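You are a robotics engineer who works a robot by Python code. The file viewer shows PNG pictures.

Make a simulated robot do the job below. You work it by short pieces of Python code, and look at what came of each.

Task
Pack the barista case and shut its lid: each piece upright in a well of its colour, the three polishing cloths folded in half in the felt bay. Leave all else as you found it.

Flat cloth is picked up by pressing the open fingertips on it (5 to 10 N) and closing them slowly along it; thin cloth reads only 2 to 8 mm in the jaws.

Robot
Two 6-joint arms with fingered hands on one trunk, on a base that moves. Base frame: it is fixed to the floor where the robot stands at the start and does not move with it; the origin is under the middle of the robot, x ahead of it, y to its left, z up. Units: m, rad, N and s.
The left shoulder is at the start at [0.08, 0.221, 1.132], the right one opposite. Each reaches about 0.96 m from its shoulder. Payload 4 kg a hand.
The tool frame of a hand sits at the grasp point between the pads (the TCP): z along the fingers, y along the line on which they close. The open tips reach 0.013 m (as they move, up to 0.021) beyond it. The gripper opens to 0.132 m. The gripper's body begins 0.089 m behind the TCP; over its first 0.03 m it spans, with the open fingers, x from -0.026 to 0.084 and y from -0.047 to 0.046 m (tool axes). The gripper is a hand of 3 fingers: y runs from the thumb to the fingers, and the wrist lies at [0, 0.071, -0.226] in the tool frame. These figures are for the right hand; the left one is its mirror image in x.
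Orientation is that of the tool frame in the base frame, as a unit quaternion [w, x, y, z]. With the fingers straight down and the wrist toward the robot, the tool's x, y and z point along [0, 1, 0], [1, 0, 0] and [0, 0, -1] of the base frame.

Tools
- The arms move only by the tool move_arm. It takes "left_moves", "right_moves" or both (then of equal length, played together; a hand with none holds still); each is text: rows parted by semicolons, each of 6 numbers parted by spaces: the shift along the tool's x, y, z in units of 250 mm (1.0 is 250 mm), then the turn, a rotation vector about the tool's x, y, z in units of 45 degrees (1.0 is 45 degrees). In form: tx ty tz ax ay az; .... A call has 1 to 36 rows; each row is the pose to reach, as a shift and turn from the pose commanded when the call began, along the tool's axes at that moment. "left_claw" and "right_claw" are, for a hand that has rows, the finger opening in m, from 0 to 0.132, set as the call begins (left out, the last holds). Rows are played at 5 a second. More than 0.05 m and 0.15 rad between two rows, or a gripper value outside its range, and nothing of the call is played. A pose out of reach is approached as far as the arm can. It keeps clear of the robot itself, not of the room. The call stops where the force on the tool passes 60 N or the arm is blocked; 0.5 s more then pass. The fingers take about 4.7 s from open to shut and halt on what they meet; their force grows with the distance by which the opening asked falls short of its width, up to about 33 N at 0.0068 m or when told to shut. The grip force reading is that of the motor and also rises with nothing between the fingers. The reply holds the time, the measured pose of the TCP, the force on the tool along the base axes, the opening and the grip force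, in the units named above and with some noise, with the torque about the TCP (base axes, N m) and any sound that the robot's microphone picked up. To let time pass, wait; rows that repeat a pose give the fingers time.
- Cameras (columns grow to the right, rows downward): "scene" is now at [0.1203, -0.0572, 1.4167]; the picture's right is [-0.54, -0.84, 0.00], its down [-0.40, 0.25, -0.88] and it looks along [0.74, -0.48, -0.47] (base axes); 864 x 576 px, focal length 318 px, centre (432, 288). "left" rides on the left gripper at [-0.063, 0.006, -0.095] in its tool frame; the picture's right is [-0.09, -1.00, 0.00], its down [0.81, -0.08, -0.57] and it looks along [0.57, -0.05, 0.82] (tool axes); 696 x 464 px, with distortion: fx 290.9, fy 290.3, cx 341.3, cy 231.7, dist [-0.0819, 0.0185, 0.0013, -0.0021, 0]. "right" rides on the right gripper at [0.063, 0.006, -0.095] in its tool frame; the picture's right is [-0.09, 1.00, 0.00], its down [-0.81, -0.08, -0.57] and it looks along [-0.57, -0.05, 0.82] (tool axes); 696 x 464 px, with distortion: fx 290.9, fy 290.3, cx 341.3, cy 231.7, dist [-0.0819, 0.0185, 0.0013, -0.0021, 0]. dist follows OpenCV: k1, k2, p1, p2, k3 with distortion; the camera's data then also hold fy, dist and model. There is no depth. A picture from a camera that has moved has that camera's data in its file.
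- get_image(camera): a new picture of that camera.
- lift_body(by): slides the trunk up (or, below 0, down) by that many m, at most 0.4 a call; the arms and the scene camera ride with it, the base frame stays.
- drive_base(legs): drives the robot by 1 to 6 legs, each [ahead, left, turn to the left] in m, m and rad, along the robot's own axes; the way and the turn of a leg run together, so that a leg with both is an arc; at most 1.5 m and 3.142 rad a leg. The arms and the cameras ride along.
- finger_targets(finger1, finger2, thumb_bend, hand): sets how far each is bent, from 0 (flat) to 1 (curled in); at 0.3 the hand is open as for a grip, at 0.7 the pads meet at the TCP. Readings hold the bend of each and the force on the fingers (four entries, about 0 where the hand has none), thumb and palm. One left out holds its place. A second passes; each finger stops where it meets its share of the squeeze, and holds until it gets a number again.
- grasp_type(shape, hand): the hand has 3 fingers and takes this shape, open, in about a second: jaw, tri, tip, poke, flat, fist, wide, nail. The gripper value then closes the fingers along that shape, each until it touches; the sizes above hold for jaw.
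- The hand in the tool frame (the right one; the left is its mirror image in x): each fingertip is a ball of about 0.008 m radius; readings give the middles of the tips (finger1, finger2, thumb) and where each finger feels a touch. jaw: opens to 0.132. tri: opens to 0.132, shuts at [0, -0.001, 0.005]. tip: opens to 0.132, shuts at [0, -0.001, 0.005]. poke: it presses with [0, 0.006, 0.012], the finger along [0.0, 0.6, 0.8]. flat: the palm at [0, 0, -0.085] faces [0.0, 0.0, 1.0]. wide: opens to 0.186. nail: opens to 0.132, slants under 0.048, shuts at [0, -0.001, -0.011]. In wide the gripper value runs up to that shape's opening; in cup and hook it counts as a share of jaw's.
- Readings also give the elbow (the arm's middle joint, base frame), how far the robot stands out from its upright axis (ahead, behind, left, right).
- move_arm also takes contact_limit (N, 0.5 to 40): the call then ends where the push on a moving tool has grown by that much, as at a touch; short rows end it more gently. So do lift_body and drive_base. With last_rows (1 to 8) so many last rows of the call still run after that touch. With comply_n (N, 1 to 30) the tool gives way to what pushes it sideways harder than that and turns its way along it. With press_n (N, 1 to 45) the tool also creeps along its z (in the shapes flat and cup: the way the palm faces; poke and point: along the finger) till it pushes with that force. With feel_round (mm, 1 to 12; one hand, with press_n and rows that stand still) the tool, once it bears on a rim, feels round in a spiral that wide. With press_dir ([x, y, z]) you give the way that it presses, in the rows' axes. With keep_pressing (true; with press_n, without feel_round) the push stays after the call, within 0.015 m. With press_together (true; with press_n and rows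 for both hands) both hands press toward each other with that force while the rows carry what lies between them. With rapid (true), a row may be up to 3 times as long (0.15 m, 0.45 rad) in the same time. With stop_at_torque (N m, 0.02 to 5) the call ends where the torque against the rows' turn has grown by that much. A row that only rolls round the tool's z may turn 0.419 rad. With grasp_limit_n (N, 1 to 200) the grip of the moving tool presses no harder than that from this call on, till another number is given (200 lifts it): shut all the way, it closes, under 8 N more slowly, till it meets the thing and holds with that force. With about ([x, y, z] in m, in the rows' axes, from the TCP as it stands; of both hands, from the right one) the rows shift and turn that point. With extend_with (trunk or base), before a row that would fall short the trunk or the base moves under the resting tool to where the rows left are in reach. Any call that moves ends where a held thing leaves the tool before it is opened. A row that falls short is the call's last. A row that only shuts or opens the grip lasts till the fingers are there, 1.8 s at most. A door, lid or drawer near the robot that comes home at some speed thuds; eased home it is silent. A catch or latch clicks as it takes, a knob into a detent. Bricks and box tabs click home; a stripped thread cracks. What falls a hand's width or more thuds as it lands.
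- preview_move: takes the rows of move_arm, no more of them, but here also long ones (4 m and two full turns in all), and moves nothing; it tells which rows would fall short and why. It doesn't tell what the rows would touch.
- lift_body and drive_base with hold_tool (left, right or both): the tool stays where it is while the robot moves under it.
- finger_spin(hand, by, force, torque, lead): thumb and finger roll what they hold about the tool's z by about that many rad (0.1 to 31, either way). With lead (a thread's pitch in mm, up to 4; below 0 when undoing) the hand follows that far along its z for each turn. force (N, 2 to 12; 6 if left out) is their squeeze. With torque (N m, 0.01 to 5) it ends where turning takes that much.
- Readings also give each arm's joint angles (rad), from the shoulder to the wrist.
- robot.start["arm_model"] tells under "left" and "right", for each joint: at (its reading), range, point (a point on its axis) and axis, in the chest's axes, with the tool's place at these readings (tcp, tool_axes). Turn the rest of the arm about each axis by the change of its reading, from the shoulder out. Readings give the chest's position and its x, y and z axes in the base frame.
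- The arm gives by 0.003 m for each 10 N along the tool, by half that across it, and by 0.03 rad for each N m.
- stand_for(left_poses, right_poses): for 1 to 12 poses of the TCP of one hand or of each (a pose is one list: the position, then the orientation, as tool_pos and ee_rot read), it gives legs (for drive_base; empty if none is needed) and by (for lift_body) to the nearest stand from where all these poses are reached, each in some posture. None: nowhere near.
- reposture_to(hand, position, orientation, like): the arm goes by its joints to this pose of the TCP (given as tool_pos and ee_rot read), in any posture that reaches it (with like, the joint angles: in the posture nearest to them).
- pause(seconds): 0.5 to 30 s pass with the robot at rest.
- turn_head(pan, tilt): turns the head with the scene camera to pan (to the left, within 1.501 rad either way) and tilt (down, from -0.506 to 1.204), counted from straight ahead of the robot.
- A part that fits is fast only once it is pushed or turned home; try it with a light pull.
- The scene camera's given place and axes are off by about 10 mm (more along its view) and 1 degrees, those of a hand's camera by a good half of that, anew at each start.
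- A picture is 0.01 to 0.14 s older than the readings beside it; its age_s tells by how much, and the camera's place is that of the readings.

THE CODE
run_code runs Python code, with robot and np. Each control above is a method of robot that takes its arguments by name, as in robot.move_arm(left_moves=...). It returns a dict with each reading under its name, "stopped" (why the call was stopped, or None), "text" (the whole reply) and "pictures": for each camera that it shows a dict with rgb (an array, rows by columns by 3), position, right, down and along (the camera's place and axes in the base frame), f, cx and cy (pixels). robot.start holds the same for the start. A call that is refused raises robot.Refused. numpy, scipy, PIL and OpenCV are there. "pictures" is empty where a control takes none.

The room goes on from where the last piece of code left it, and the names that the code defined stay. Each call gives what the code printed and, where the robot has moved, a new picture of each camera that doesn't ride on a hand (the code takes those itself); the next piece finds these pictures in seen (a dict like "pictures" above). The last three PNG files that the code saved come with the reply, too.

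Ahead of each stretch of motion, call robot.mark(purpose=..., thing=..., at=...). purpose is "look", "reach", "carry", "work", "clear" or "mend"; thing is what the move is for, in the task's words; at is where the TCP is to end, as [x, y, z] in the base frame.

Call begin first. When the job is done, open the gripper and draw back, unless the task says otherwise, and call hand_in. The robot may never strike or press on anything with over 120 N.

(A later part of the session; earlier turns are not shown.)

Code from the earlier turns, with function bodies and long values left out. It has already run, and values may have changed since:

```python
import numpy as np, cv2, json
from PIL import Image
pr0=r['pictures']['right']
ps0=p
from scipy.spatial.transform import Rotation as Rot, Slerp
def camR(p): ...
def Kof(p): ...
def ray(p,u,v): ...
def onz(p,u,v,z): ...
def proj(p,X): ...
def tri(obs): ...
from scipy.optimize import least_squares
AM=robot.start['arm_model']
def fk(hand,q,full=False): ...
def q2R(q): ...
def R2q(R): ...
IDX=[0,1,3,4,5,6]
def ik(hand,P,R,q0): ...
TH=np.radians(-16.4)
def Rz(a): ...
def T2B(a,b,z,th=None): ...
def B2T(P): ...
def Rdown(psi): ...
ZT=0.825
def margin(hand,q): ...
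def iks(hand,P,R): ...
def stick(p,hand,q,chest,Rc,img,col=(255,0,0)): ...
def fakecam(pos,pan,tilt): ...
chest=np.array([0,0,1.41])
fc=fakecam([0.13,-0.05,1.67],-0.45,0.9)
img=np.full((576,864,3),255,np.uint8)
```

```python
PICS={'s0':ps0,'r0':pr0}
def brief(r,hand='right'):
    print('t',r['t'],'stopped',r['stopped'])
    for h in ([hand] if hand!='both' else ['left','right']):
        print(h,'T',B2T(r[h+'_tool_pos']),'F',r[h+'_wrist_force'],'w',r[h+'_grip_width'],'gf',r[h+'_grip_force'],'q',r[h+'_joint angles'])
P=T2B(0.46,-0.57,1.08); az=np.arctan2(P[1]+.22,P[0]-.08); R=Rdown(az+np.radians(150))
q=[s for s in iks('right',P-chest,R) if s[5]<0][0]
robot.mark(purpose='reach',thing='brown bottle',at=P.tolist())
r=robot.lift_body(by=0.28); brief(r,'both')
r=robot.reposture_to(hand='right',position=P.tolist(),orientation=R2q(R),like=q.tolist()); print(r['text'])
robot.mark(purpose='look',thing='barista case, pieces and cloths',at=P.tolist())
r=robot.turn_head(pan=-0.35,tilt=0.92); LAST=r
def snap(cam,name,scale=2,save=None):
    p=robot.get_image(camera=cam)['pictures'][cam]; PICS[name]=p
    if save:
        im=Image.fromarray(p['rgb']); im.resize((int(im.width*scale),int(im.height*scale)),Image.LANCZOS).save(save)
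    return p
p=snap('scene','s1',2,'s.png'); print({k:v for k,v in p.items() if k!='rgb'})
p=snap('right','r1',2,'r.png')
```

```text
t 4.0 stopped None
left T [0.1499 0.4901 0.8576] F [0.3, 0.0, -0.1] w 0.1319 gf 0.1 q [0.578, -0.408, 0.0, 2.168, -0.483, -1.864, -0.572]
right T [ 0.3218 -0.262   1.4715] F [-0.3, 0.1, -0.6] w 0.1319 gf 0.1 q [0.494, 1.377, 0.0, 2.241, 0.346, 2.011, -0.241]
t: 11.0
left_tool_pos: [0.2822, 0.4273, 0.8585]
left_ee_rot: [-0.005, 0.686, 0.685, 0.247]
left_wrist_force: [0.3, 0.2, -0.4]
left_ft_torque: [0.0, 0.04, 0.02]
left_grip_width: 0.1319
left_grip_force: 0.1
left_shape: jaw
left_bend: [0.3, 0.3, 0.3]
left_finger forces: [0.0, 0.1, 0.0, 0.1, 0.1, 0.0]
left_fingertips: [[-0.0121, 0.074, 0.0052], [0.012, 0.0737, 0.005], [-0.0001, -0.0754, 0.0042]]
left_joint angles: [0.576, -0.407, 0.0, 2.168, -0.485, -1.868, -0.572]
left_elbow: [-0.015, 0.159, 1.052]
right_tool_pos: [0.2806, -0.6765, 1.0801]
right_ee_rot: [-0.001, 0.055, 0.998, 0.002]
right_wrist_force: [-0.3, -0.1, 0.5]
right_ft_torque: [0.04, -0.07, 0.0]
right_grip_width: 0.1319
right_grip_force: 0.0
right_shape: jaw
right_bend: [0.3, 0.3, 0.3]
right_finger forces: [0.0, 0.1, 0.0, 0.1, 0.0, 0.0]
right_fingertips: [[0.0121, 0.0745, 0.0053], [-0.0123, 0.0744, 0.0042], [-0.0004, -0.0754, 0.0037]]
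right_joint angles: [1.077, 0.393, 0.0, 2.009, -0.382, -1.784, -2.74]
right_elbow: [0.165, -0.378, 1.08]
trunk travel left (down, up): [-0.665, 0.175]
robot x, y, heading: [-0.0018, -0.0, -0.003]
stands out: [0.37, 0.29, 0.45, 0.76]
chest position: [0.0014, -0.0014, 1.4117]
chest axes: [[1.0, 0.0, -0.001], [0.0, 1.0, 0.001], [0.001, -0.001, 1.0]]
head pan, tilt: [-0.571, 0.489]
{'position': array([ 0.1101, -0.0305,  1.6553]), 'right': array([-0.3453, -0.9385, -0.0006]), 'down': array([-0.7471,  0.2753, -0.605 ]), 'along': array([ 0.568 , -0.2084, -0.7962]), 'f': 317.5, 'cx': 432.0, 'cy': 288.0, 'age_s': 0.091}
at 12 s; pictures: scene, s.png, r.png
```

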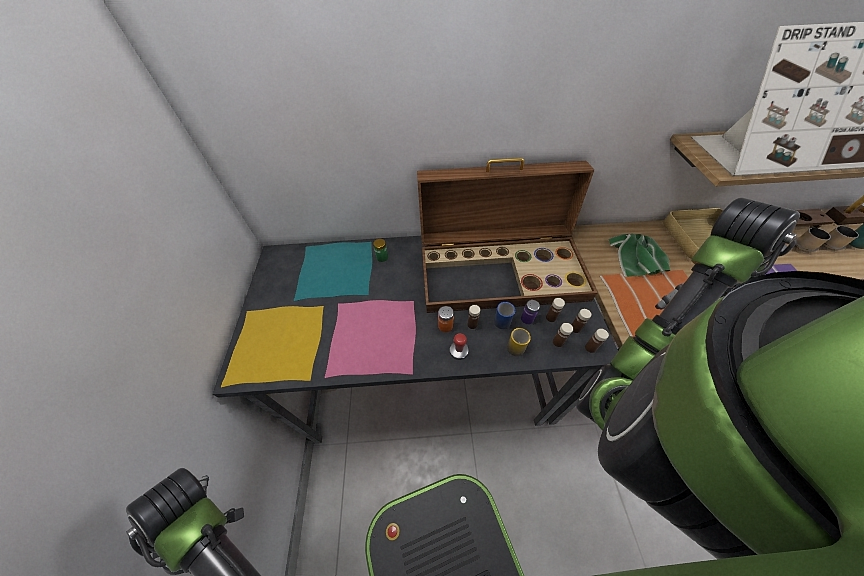

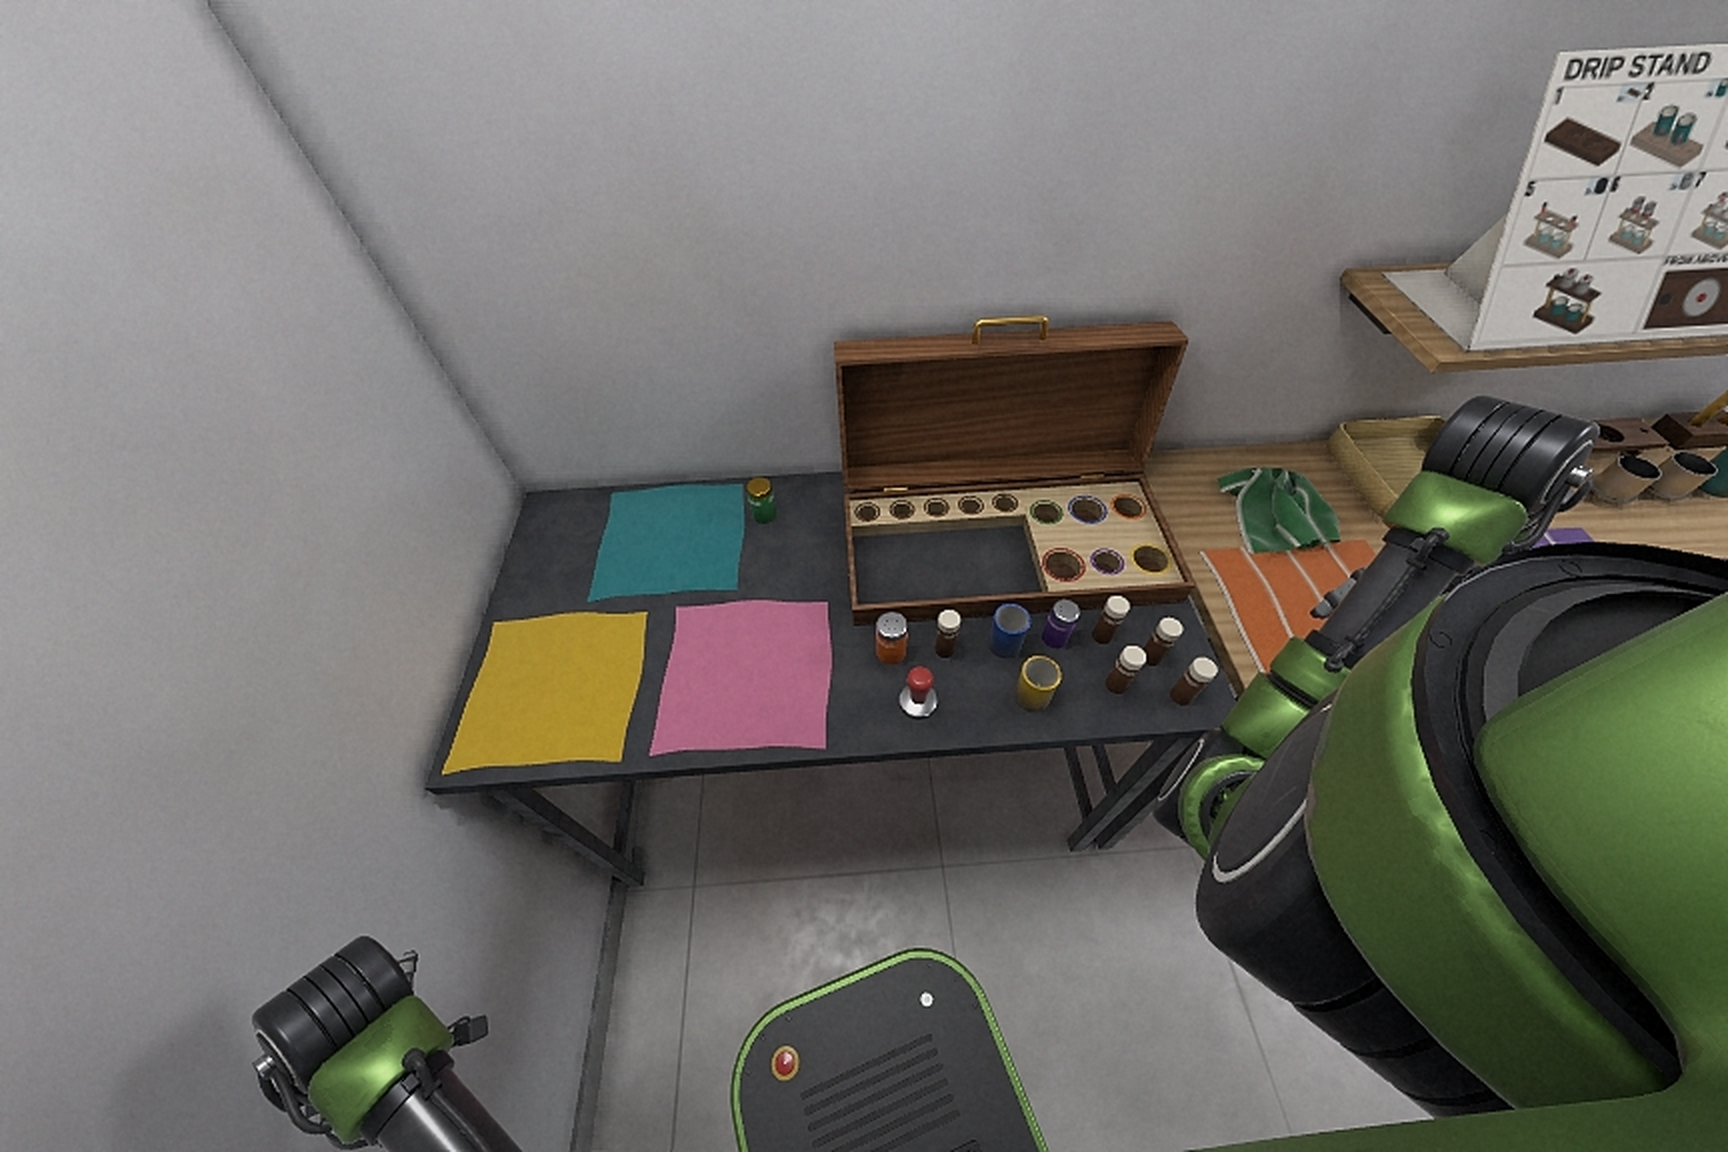

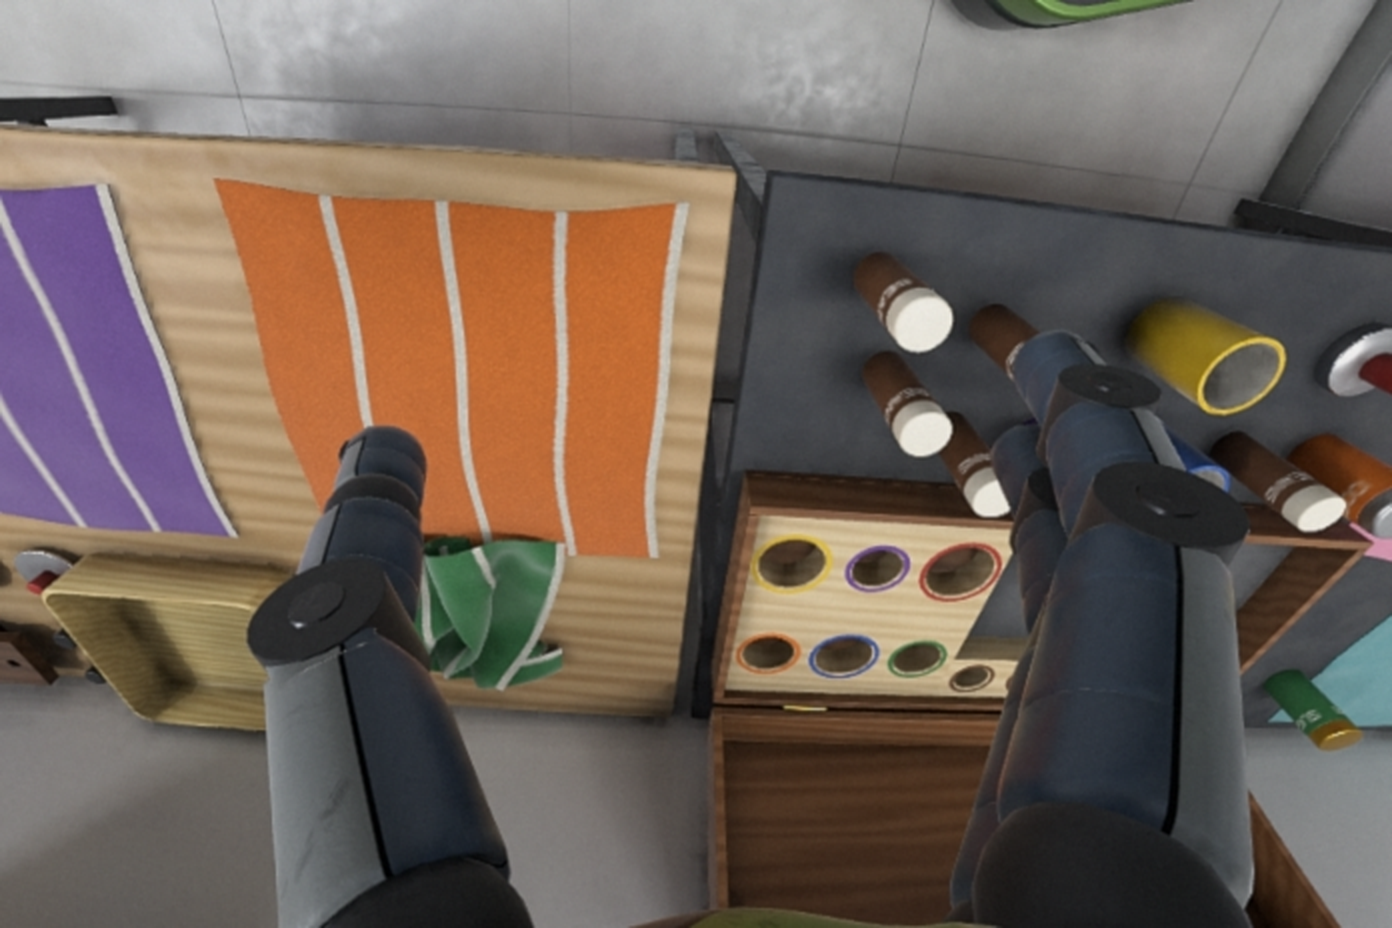

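```python
def snapn(cam,name,n=4):
    ps=[robot.get_image(camera=cam)['pictures'][cam] for i in range(n)]
    p=dict(ps[-1]); p['rgb']=np.mean([x['rgb'].astype(float) for x in ps],0).round().astype(np.uint8)
    for k in('position','right','down','along'): p[k]=np.mean([x[k] for x in ps],0)
    p['cam']=cam; PICS[name]=p; return p
def zoom(p,box,fn,scale=None,step=10,marks=None,gain=1.0,polys=None,grid=True):
    x0,y0,x1,y1=[int(round(v)) for v in box]
    if scale is None: scale=min(1400/(x1-x0),1100/(y1-y0))
    W,H=int((x1-x0)*scale),int((y1-y0)*scale)
    M=np.array([[scale,0,-x0*scale],[0,scale,-y0*scale]],float)
    src=(255*(p['rgb']/255.)**(1/gain)).astype(np.uint8)
    im=cv2.warpAffine(src,M,(W,H),flags=cv2.INTER_CUBIC)
    if grid:
      for x in range((x0//step+1)*step,x1,step):
        X=int((x-x0)*scale); cv2.line(im,(X,0),(X,8),(255,255,0),1); cv2.putText(im,str(x),(X-14,22),0,.42,(255,255,0),1)
        for y in range((y0//step+1)*step,y1,step): cv2.circle(im,(X,int((y-y0)*scale)),1,(0,255,255),-1)
      for y in range((y0//step+1)*step,y1,step):
        Y=int((y-y0)*scale); cv2.line(im,(0,Y),(8,Y),(255,255,0),1); cv2.putText(im,str(y),(10,Y+4),0,.42,(255,255,0),1)
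    if marks is not None:
        for u,v in marks: cv2.drawMarker(im,(int((u-x0)*scale),int((v-y0)*scale)),(255,0,255),cv2.MARKER_CROSS,9,1)
    if polys is not None:
        for pl in polys: cv2.polylines(im,[(((np.array(pl)-[x0,y0])*scale)*16).astype(np.int32)],True,(0,255,0),1,cv2.LINE_AA,4)
    if fn: Image.fromarray(im).save(fn)
    return im
s1=snapn('scene','s1',6); r1=snapn('right','r1',4)
zoom(s1,(410,150,630,380),'a.png',scale=6,gain=1.3)
zoom(r1,(340,100,696,400),'b.png',scale=4,step=20,gain=1.2)
zoom(ps0,(330,220,620,490),'c.png',scale=5,gain=1.3)
```

```text
at 12 s; pictures: a.png, b.png, c.png
```

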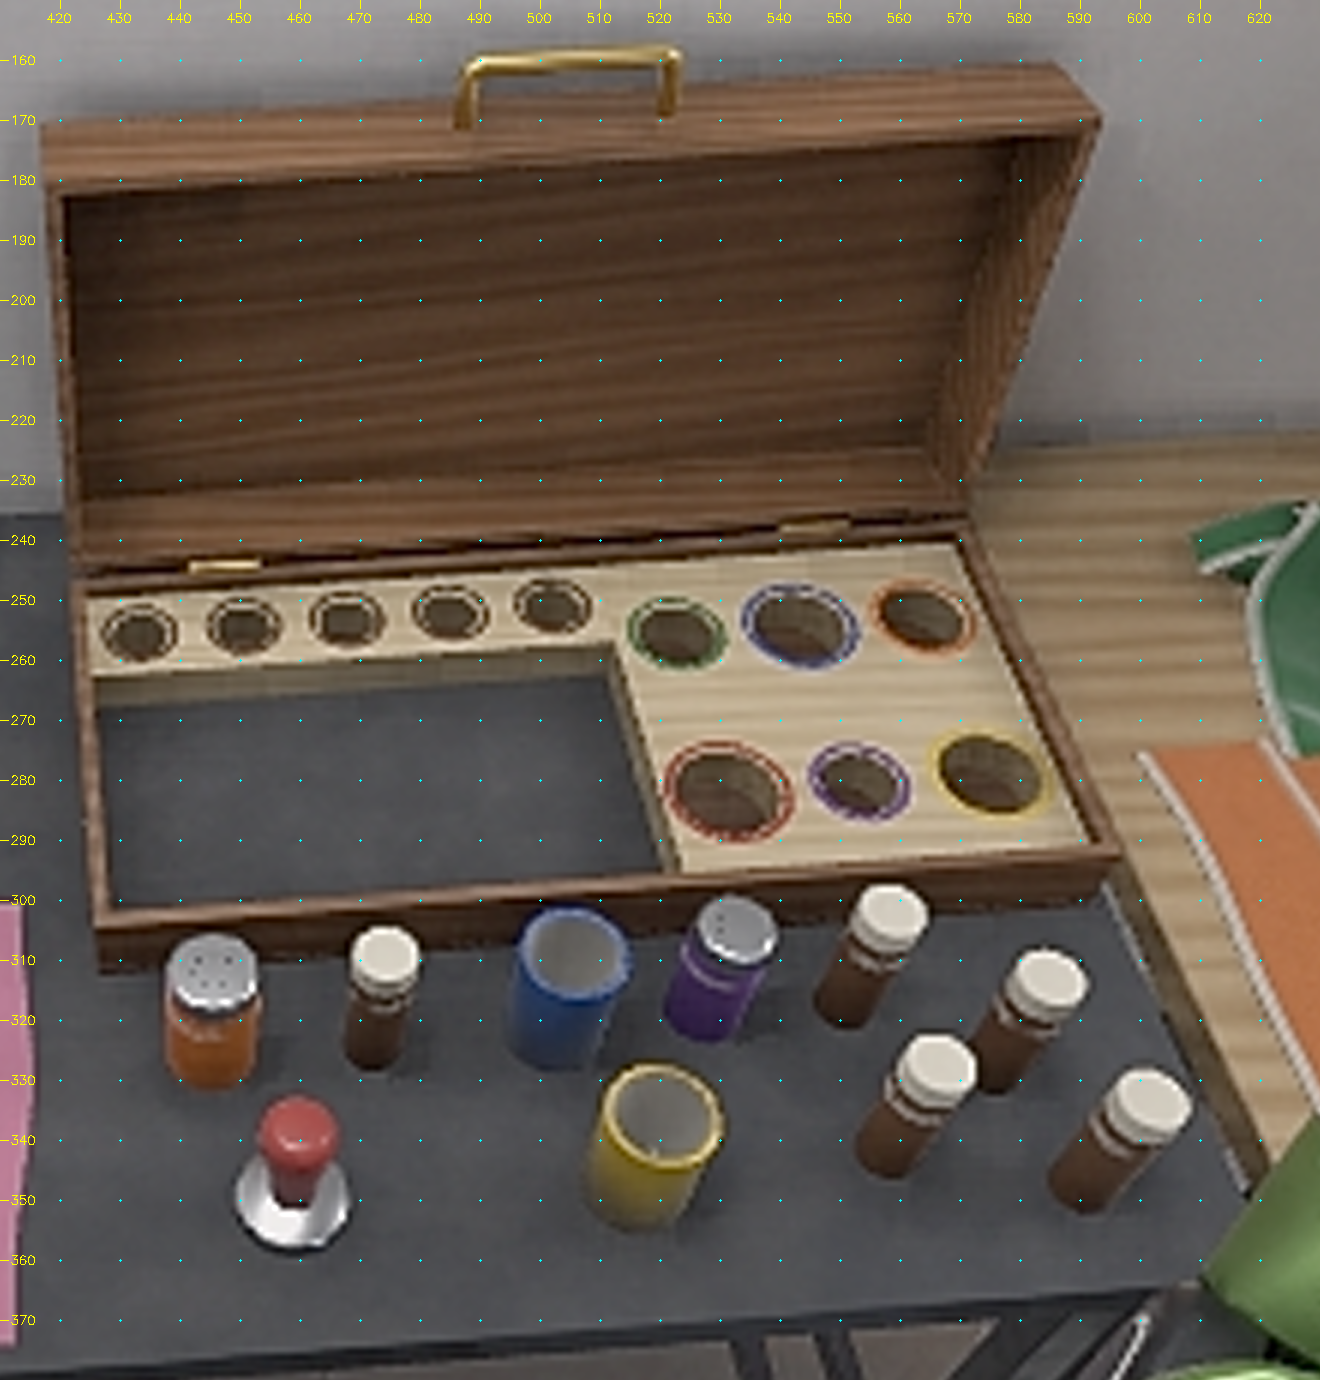

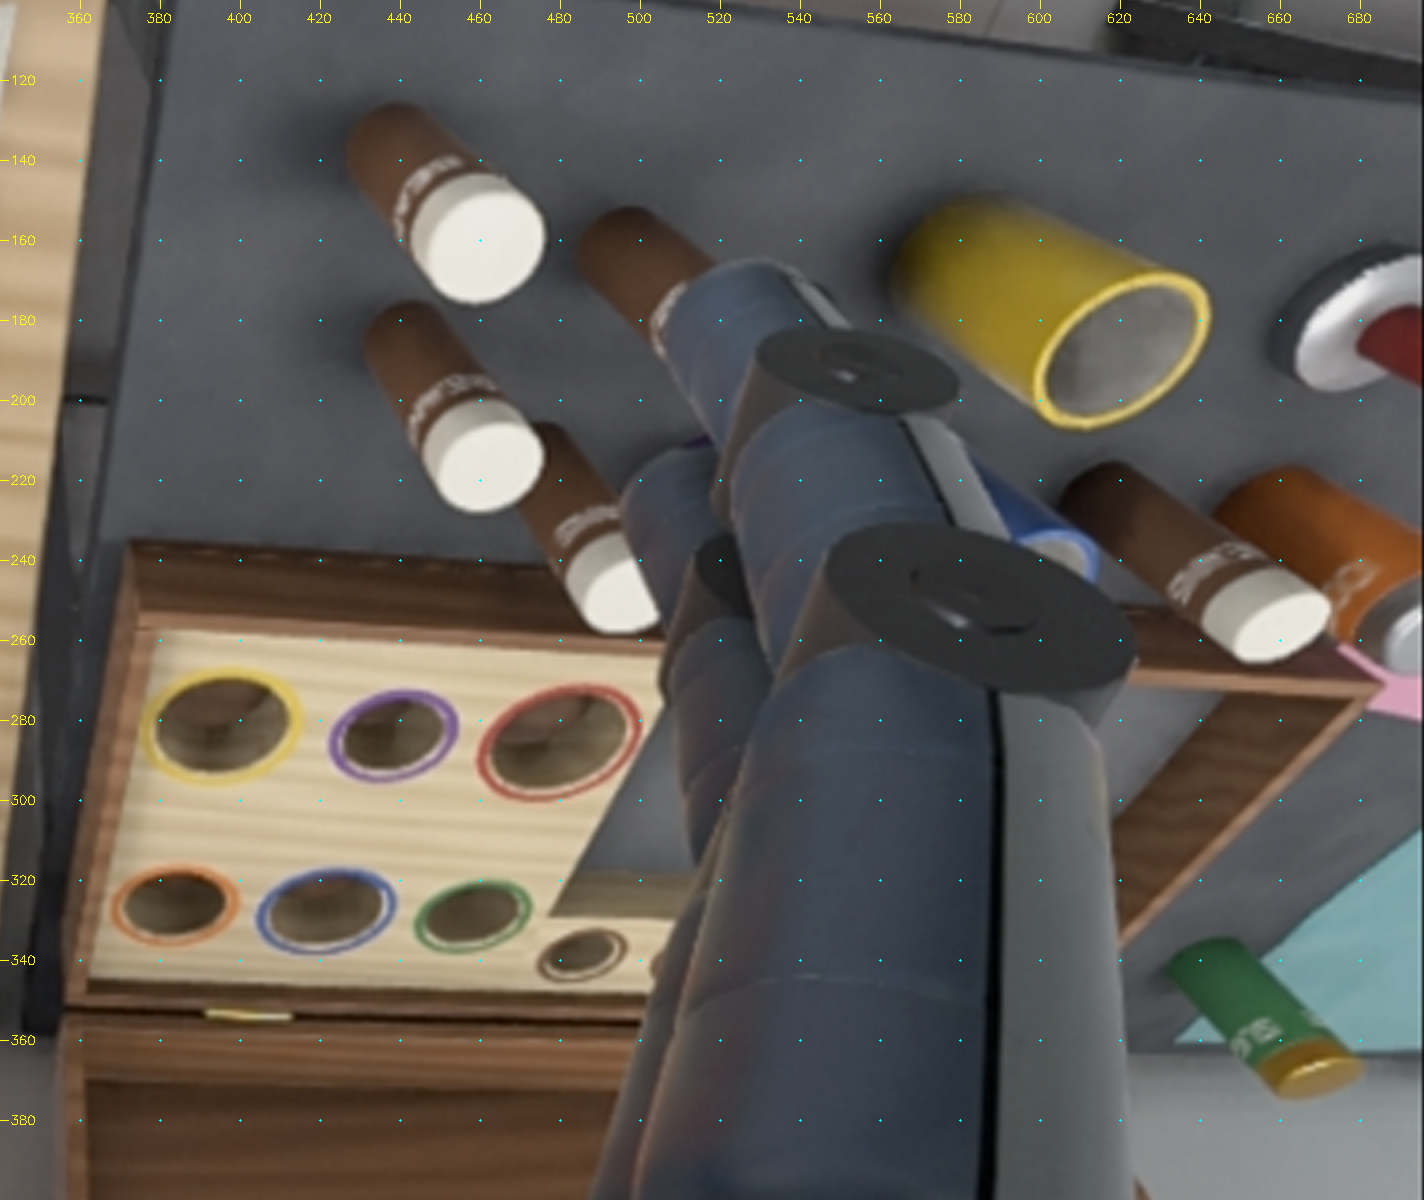

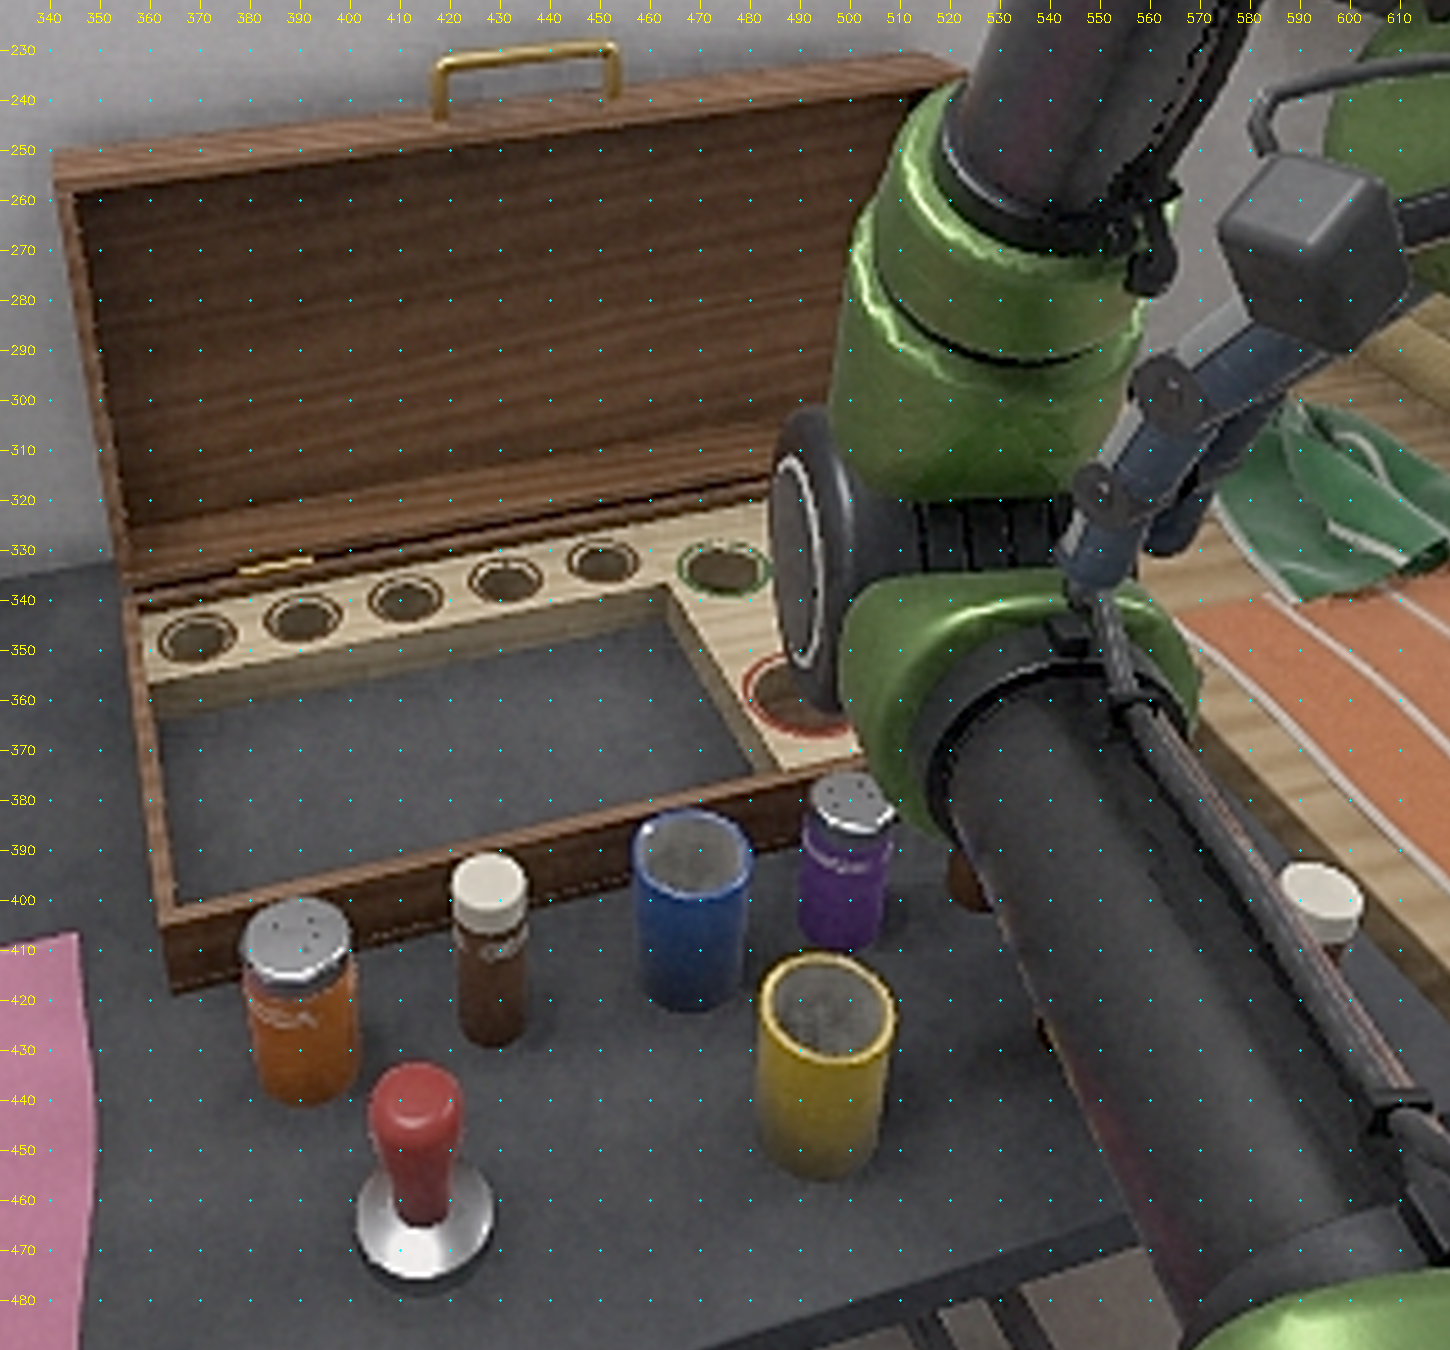

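```python
zoom(s1,(205,225,435,405),'a.png',scale=6,gain=1.2)
zoom(ps0,(50,325,360,576),'b.png',scale=4.5,gain=1.2)
zoom(pr0,(340,0,696,300),'c.png',scale=4,step=20,gain=1.2)
```

```text
at 12 s; pictures: a.png, b.png, c.png
```

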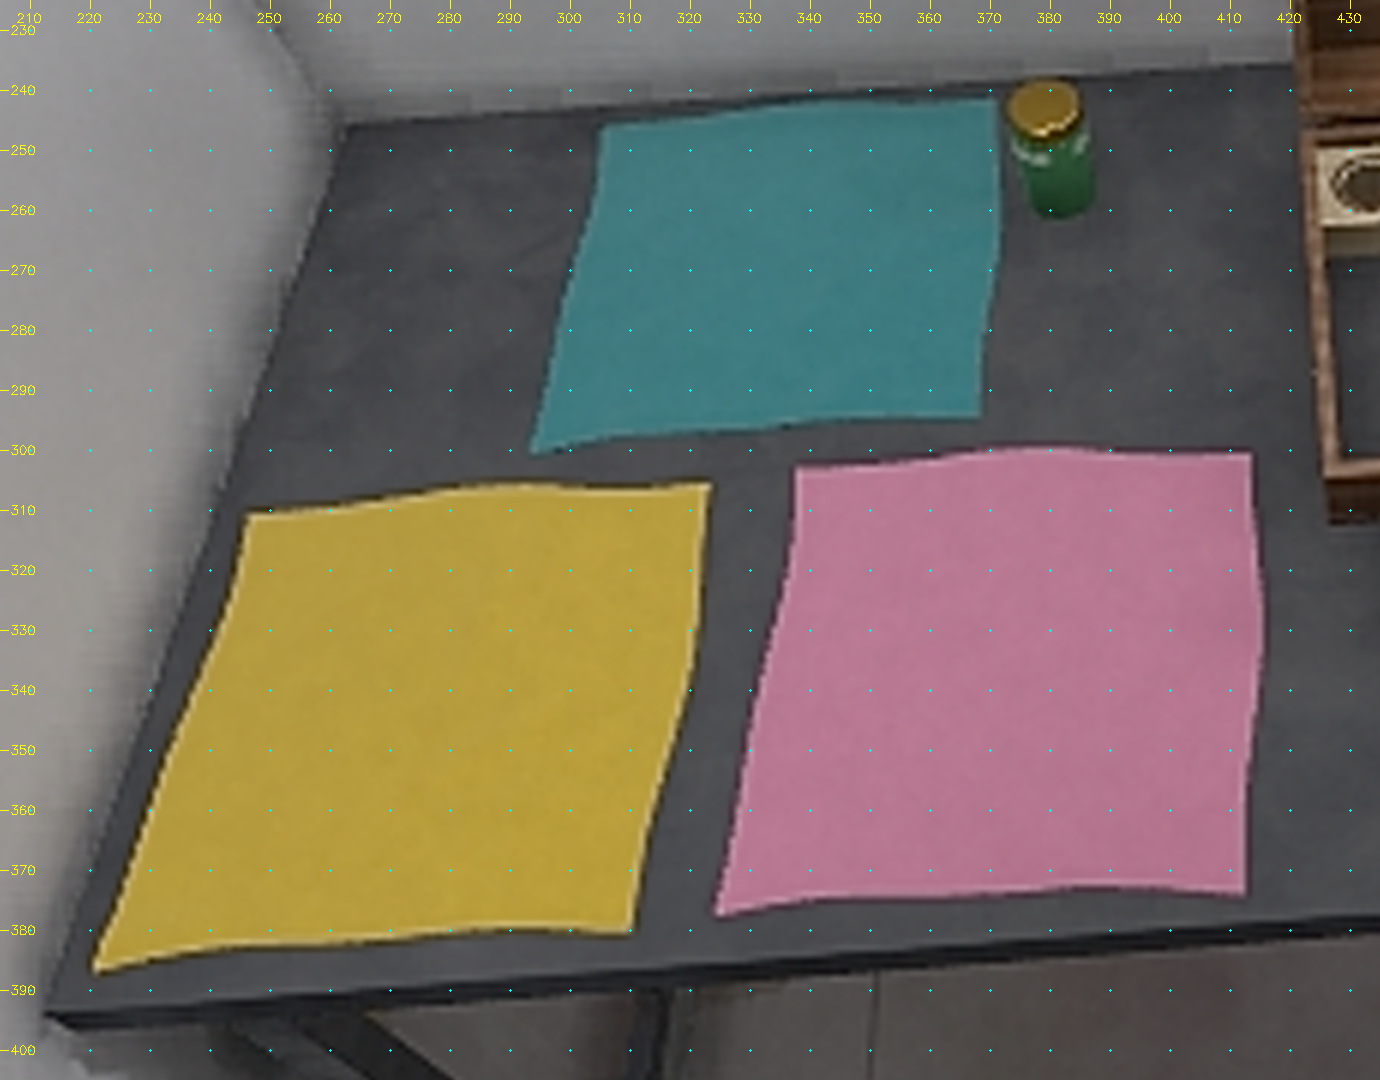

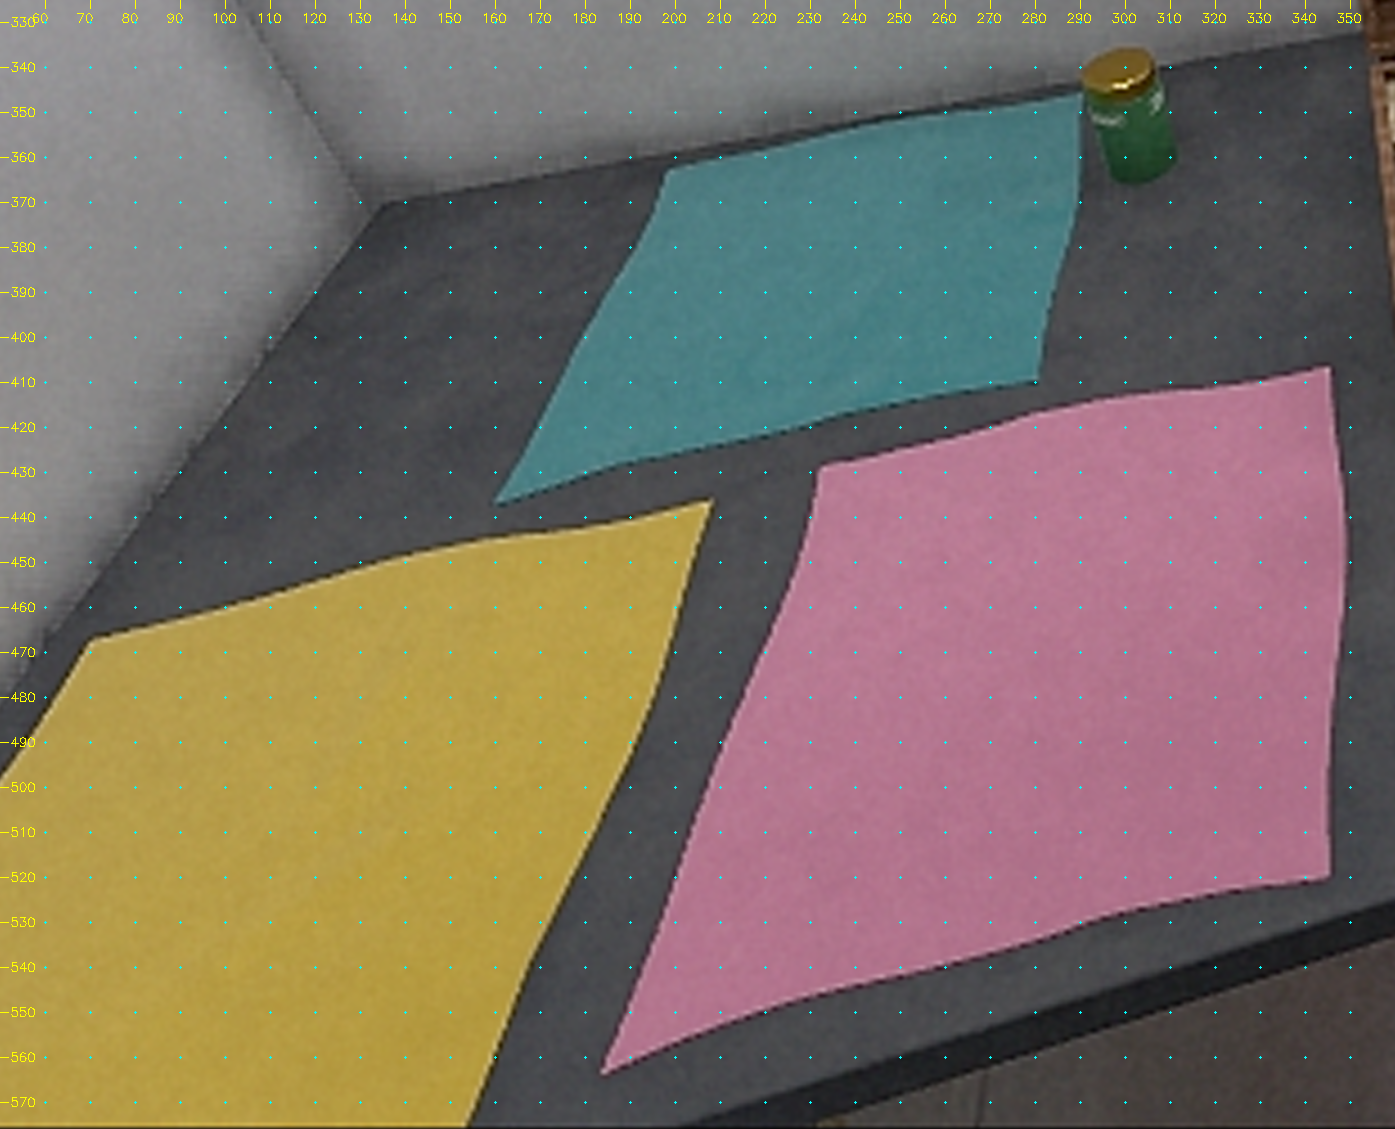

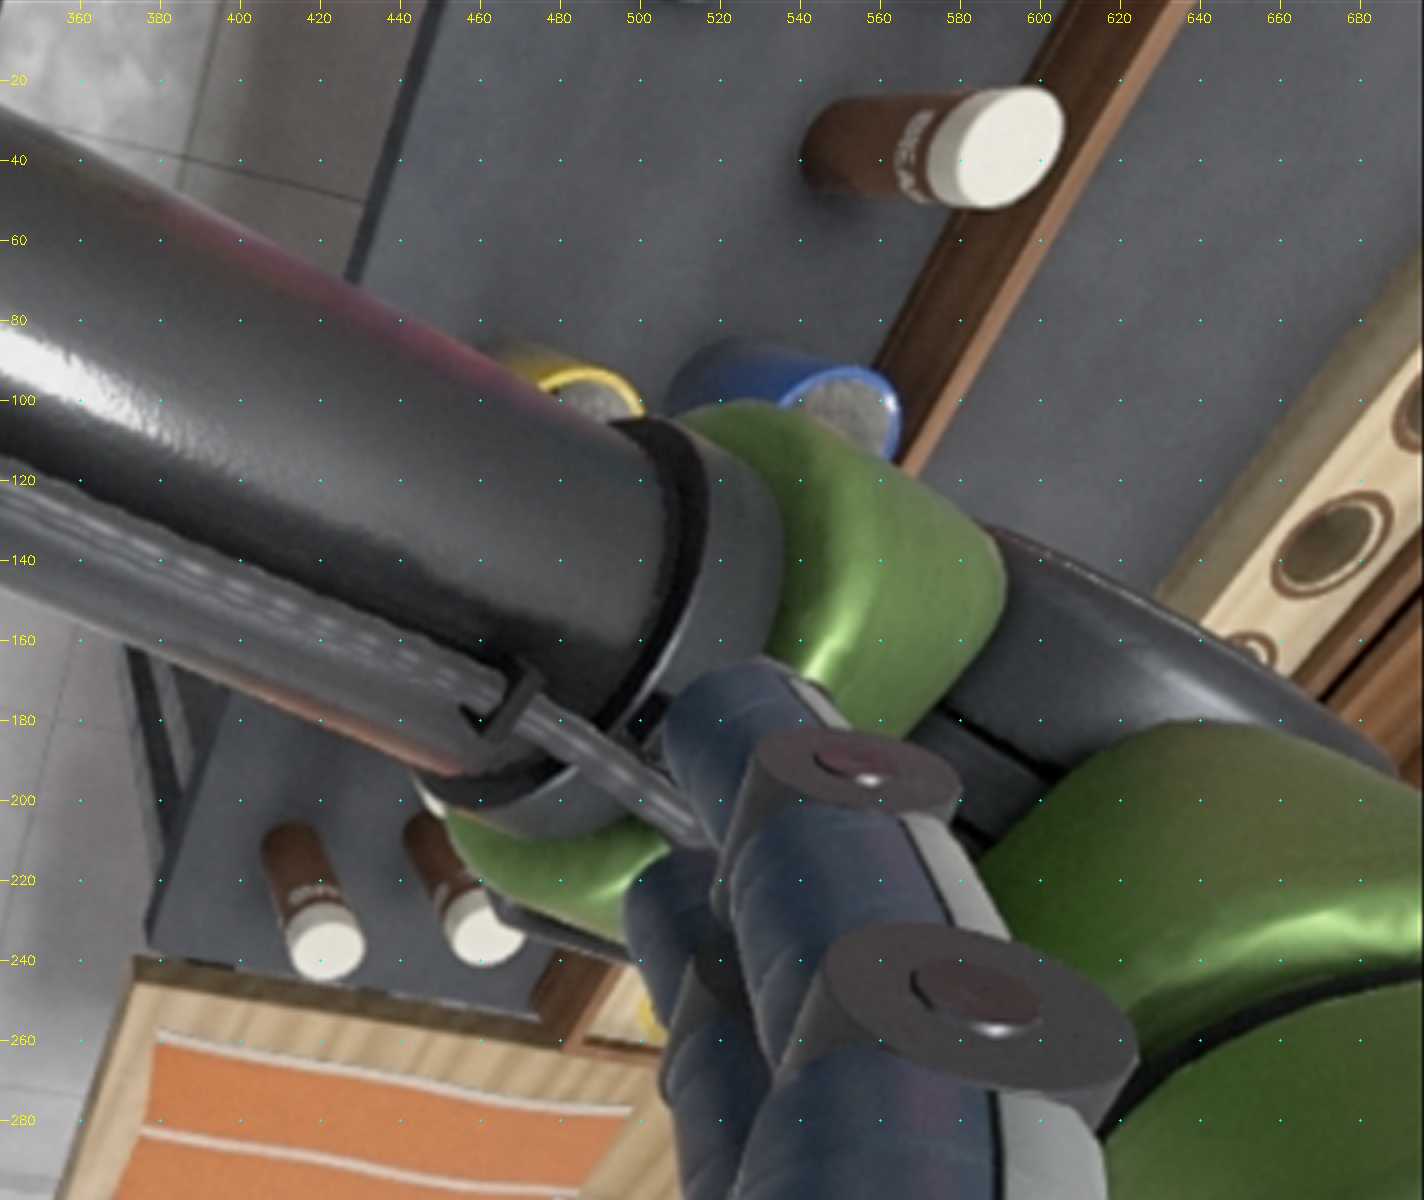

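```python
OBS=[]  # (pic, point, u, v, sigma)
def add(pic,org,sc,d,sig=0.5):
    for k,(x,y) in d.items(): OBS.append((pic,k,org[0]+x/sc,org[1]+y/sc,sig))
PICS['s0']['cam']='scene';PICS['r0']['cam']='right'
add('s1',(410,150),6,dict(w1=(139,633),w2=(244,627),w3=(347,620),w4=(450,613),w5=(553,606),wgreen=(677,633),wblue=(800,626),worange=(923,618),wred=(729,791),wpurple=(859,782),wyellow=(990,773),bayBR=(614,641),FLt=(94,916),FRt=(1122,853),FLb=(99,974),B1=(386,955),B2=(892,911),B3=(1051,977),B4=(939,1063),B5=(1152,1099),orange=(213,968),blue=(574,952),purple=(737,925),yellow=(662,1115),red=(299,1128),hR=(815,526),hL=(224,566),lidLr=(44,185),lidLb=(41,126),lidRb=(1053,62),hdL=(470,67),hdR=(675,53)))
add('r1',(340,100),4,dict(wyellow=(222,726),wpurple=(394,735),wred=(560,742),worange=(175,905),wblue=(326,910),wgreen=(473,915),w5=(582,954),bayBR=(548,916),FRt=(136,613),FLt=(1385,683),B5=(486,249),B3=(490,466),B1=(1281,622),yellow=(1122,350),hR=(248,1015),tBR=(1174,1042),green=(1319,1078)))
add('s0',(330,220),5,dict(w1=(197,638),w2=(303,618),w3=(405,598),w4=(505,580),w5=(602,561),wgreen=(724,569),bayBR=(668,584),FLt=(158,922),FLb=(172,994),B1=(489,880),orange=(296,935),blue=(692,857),purple=(853,797),yellow=(828,1007),red=(416,1090),B5=(1321,889),hL=(276,566),lidLr=(55,183),lidLb=(54,151),lidRb=(921,52),hdL=(441,64),hdR=(612,47)))
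add('s1',(205,225),6,dict(tBL=(603,126),tBR=(996,99),tFR=(980,417),tFL=(529,455),yBL=(246,514),yBR=(711,482),yFR=(632,933),yFL=(92,973),pBL=(796,466),pBR=(1253,452),pFR=(1246,896),pFL=(715,916),green=(1044,103),tabBL=(345,126)))
add('s0',(50,325),4.5,dict(tBL=(666,171),tFR=(1038,381),tFL=(494,505),yBL=(90,639),yBR=(714,498),pBL=(819,466),pBR=(1331,366),pFR=(1331,878),pFL=(600,1076),green=(1118,68),tabBL=(385,203)))
add('r0',(340,0),4,dict(B1=(1009,146),B5=(330,951),B3=(488,939),FRt=(563,1048),w3=(1331,544),oFL=(158,1028),oBL=(633,1113)))
add('r1',(0,0),2,dict(oFL=(688,204),oBL=(657,557)),1.)
add('s1',(0,0),2,dict(oBL=(1199,552)),1.)
add('s0',(0,0),2,dict(oFL=(1290,850)),1.)
CAL={'scene':np.zeros(6),'right':np.zeros(6),'left':np.zeros(6)}
def corr(p,cal=None):
    c=(CAL if cal is None else cal)[p['cam']]; R=camR(p); q=dict(p)
    q['position']=np.array(p['position'])+R@c[:3]; R2=R@Rot.from_rotvec(c[3:]).as_matrix()
    q['right'],q['down'],q['along']=R2.T; return q
GROUPS={'table':['tBL','tBR','tFR','tFL','yBL','yBR','yFR','yFL','pBL','pBR','pFR','pFL','FLb','tabBL'],
 'deck':['w1','w2','w3','w4','w5','wgreen','wblue','worange','wred','wpurple','wyellow','bayBR'],'caps':['B1','B2','B3','B4','B5'],'rim':['FLt','FRt']}
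PRI={'scene':np.r_[.007,.007,.012,[.014]*3],'right':np.r_[.004,.004,.006,[.008]*3],'left':np.r_[.004,.004,.006,[.008]*3]}
PT={}
EXTRA=[]
def ba(verbose=True):
    names=sorted({o[1] for o in OBS}); ix={n:i for i,n in enumerate(names)}
    X0=[]
    for n in names:
        ob=[(corr(PICS[o[0]]),o[2],o[3]) for o in OBS if o[1]==n]
        X0.append(PT[n] if n in PT else (tri(ob)[0] if len(ob)>1 else onz(*ob[0],0.87)))
    cams=['scene','right','left']; pics=sorted({o[0] for o in OBS})
    by={pc:[o for o in OBS if o[0]==pc] for pc in pics}
    def f(x):
        cal={c:x[6*i:6*i+6] for i,c in enumerate(cams)}; pe=x[18:18+6*len(pics)].reshape(-1,6); X=x[18+6*len(pics):].reshape(-1,3); res=[]
        for j,pc in enumerate(pics):
            c=PICS[pc]['cam']; p=corr(PICS[pc],{c:cal[c]+pe[j]}); ob=by[pc]
            res.append(((proj(p,X[[ix[o[1]] for o in ob]])-np.array([o[2:4] for o in ob]))/np.array([[o[4]] for o in ob])).ravel())
        for c in cams: res.append(cal[c]/PRI[c])
        res.append((pe/np.r_[[.0006]*3,[.0012]*3]).ravel())
        for g in GROUPS.values():
            z=X[[ix[n] for n in g if n in ix],2]; res.append((z-z.mean())/0.0007)
        for e in EXTRA: res.append(np.atleast_1d(e(cal,lambda n:X[ix[n]])))
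        return np.concatenate(res)
    x0=np.r_[np.concatenate([CAL[c] for c in cams]),np.zeros(6*len(pics)),np.ravel(X0)]
    s=least_squares(f,x0,loss='soft_l1',f_scale=2.,x_scale=0.01,max_nfev=30)
    for i,c in enumerate(cams): CAL[c]=s.x[6*i:6*i+6]
    X=s.x[18+6*len(pics):].reshape(-1,3)
    for n in names: PT[n]=X[ix[n]]
    if verbose:
        print('cost',s.cost,'n',len(s.fun)); print(CAL)
        k=0
        for pc in pics:
            for o in by[pc]:
                e=s.fun[k:k+2]*o[4];k+=2
                if np.abs(e).max()>1.2*max(1,o[4]/.5): print('  res',pc,o[1],e)
        try: print('sd',np.sqrt(np.diag(np.linalg.inv(s.jac.T@s.jac)))[:18])
        except Exception as ex: print(ex)
    return names
for n in ba(): print(n,B2T(PT[n]))
```

```text
cost 168.46970069496962 n 289
{'scene': array([ 0.0002,  0.0075,  0.0102, -0.0001, -0.0133,  0.0146]), 'right': array([-0.0049,  0.0004, -0.0089,  0.0008, -0.0078,  0.0006]), 'left': array([-0., -0., -0., -0., -0., -0.])}
  res r0 w3 [ 0.1654 -4.7938]
  res s0 w3 [17.9064 -1.971 ]
  res s1 w3 [14.8677 -0.0585]
  res s1 FLt [-0.1838  1.2216]
sd [0.0033 0.0036 0.0045 0.0034 0.0039 0.0035 0.0023 0.0028 0.0033 0.0033 0.0036 0.0041 0.004  0.004  0.006  0.008  0.008  0.008 ]
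B1 [ 0.5915 -0.1334  0.9049]
B2 [ 0.5953 -0.3722  0.9052]
B3 [ 0.5534 -0.4325  0.9057]
B4 [ 0.5141 -0.3675  0.9052]
B5 [ 0.4902 -0.4529  0.9051]
FLb [ 0.6438 -0.0017  0.8243]
FLt [ 0.6467 -0.0006  0.8656]
FRt [ 0.6475 -0.5167  0.8647]
bayBR [ 0.8173 -0.2998  0.8577]
blue [ 0.5994 -0.2271  0.8829]
green [0.8867 0.14   0.8953]
hL [ 0.881  -0.088   0.8715]
hR [ 0.8845 -0.4293  0.87  ]
hdL [ 0.9409 -0.2084  1.1347]
hdR [ 0.9482 -0.309   1.1314]
lidLb [ 0.9639 -0.002   1.1022]
lidLr [ 0.91   -0.0013  1.1051]
lidRb [ 0.972  -0.516   1.0994]
oBL [ 0.7391 -0.5782  0.828 ]
oFL [ 0.4581 -0.5748  0.8202]
orange [ 0.597  -0.0549  0.8946]
pBL [0.702  0.2753 0.8242]
pBR [0.6915 0.036  0.8242]
pFL [0.4583 0.2839 0.8242]
pFR [0.4495 0.0469 0.8242]
purple [ 0.5996 -0.3024  0.896 ]
red [ 0.5013 -0.083   0.9122]
tBL [0.965  0.4211 0.8242]
tBR [0.9696 0.1825 0.8243]
tFL [0.7223 0.4173 0.8242]
tFR [0.7258 0.1803 0.8242]
tabBL [0.9822 0.5758 0.8242]
w1 [ 0.8472 -0.0378  0.8575]
w2 [ 0.8469 -0.0964  0.8575]
w3 [ 0.8426 -0.205   0.8571]
w4 [ 0.8471 -0.2129  0.8575]
w5 [ 0.8469 -0.2713  0.8576]
wblue [ 0.819  -0.4049  0.8575]
wgreen [ 0.8194 -0.3354  0.8576]
worange [ 0.8193 -0.4743  0.8576]
wpurple [ 0.7076 -0.4046  0.8575]
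wred [ 0.7071 -0.3354  0.8576]
wyellow [ 0.7075 -0.474   0.8575]
yBL [0.6967 0.557  0.8242]
yBR [0.6964 0.3184 0.8242]
yFL [0.4539 0.5573 0.8242]
yFR [0.4536 0.3203 0.8242]
yellow [ 0.5055 -0.2448  0.8923]
at 12 s; pictures: none, as the robot has not moved
```

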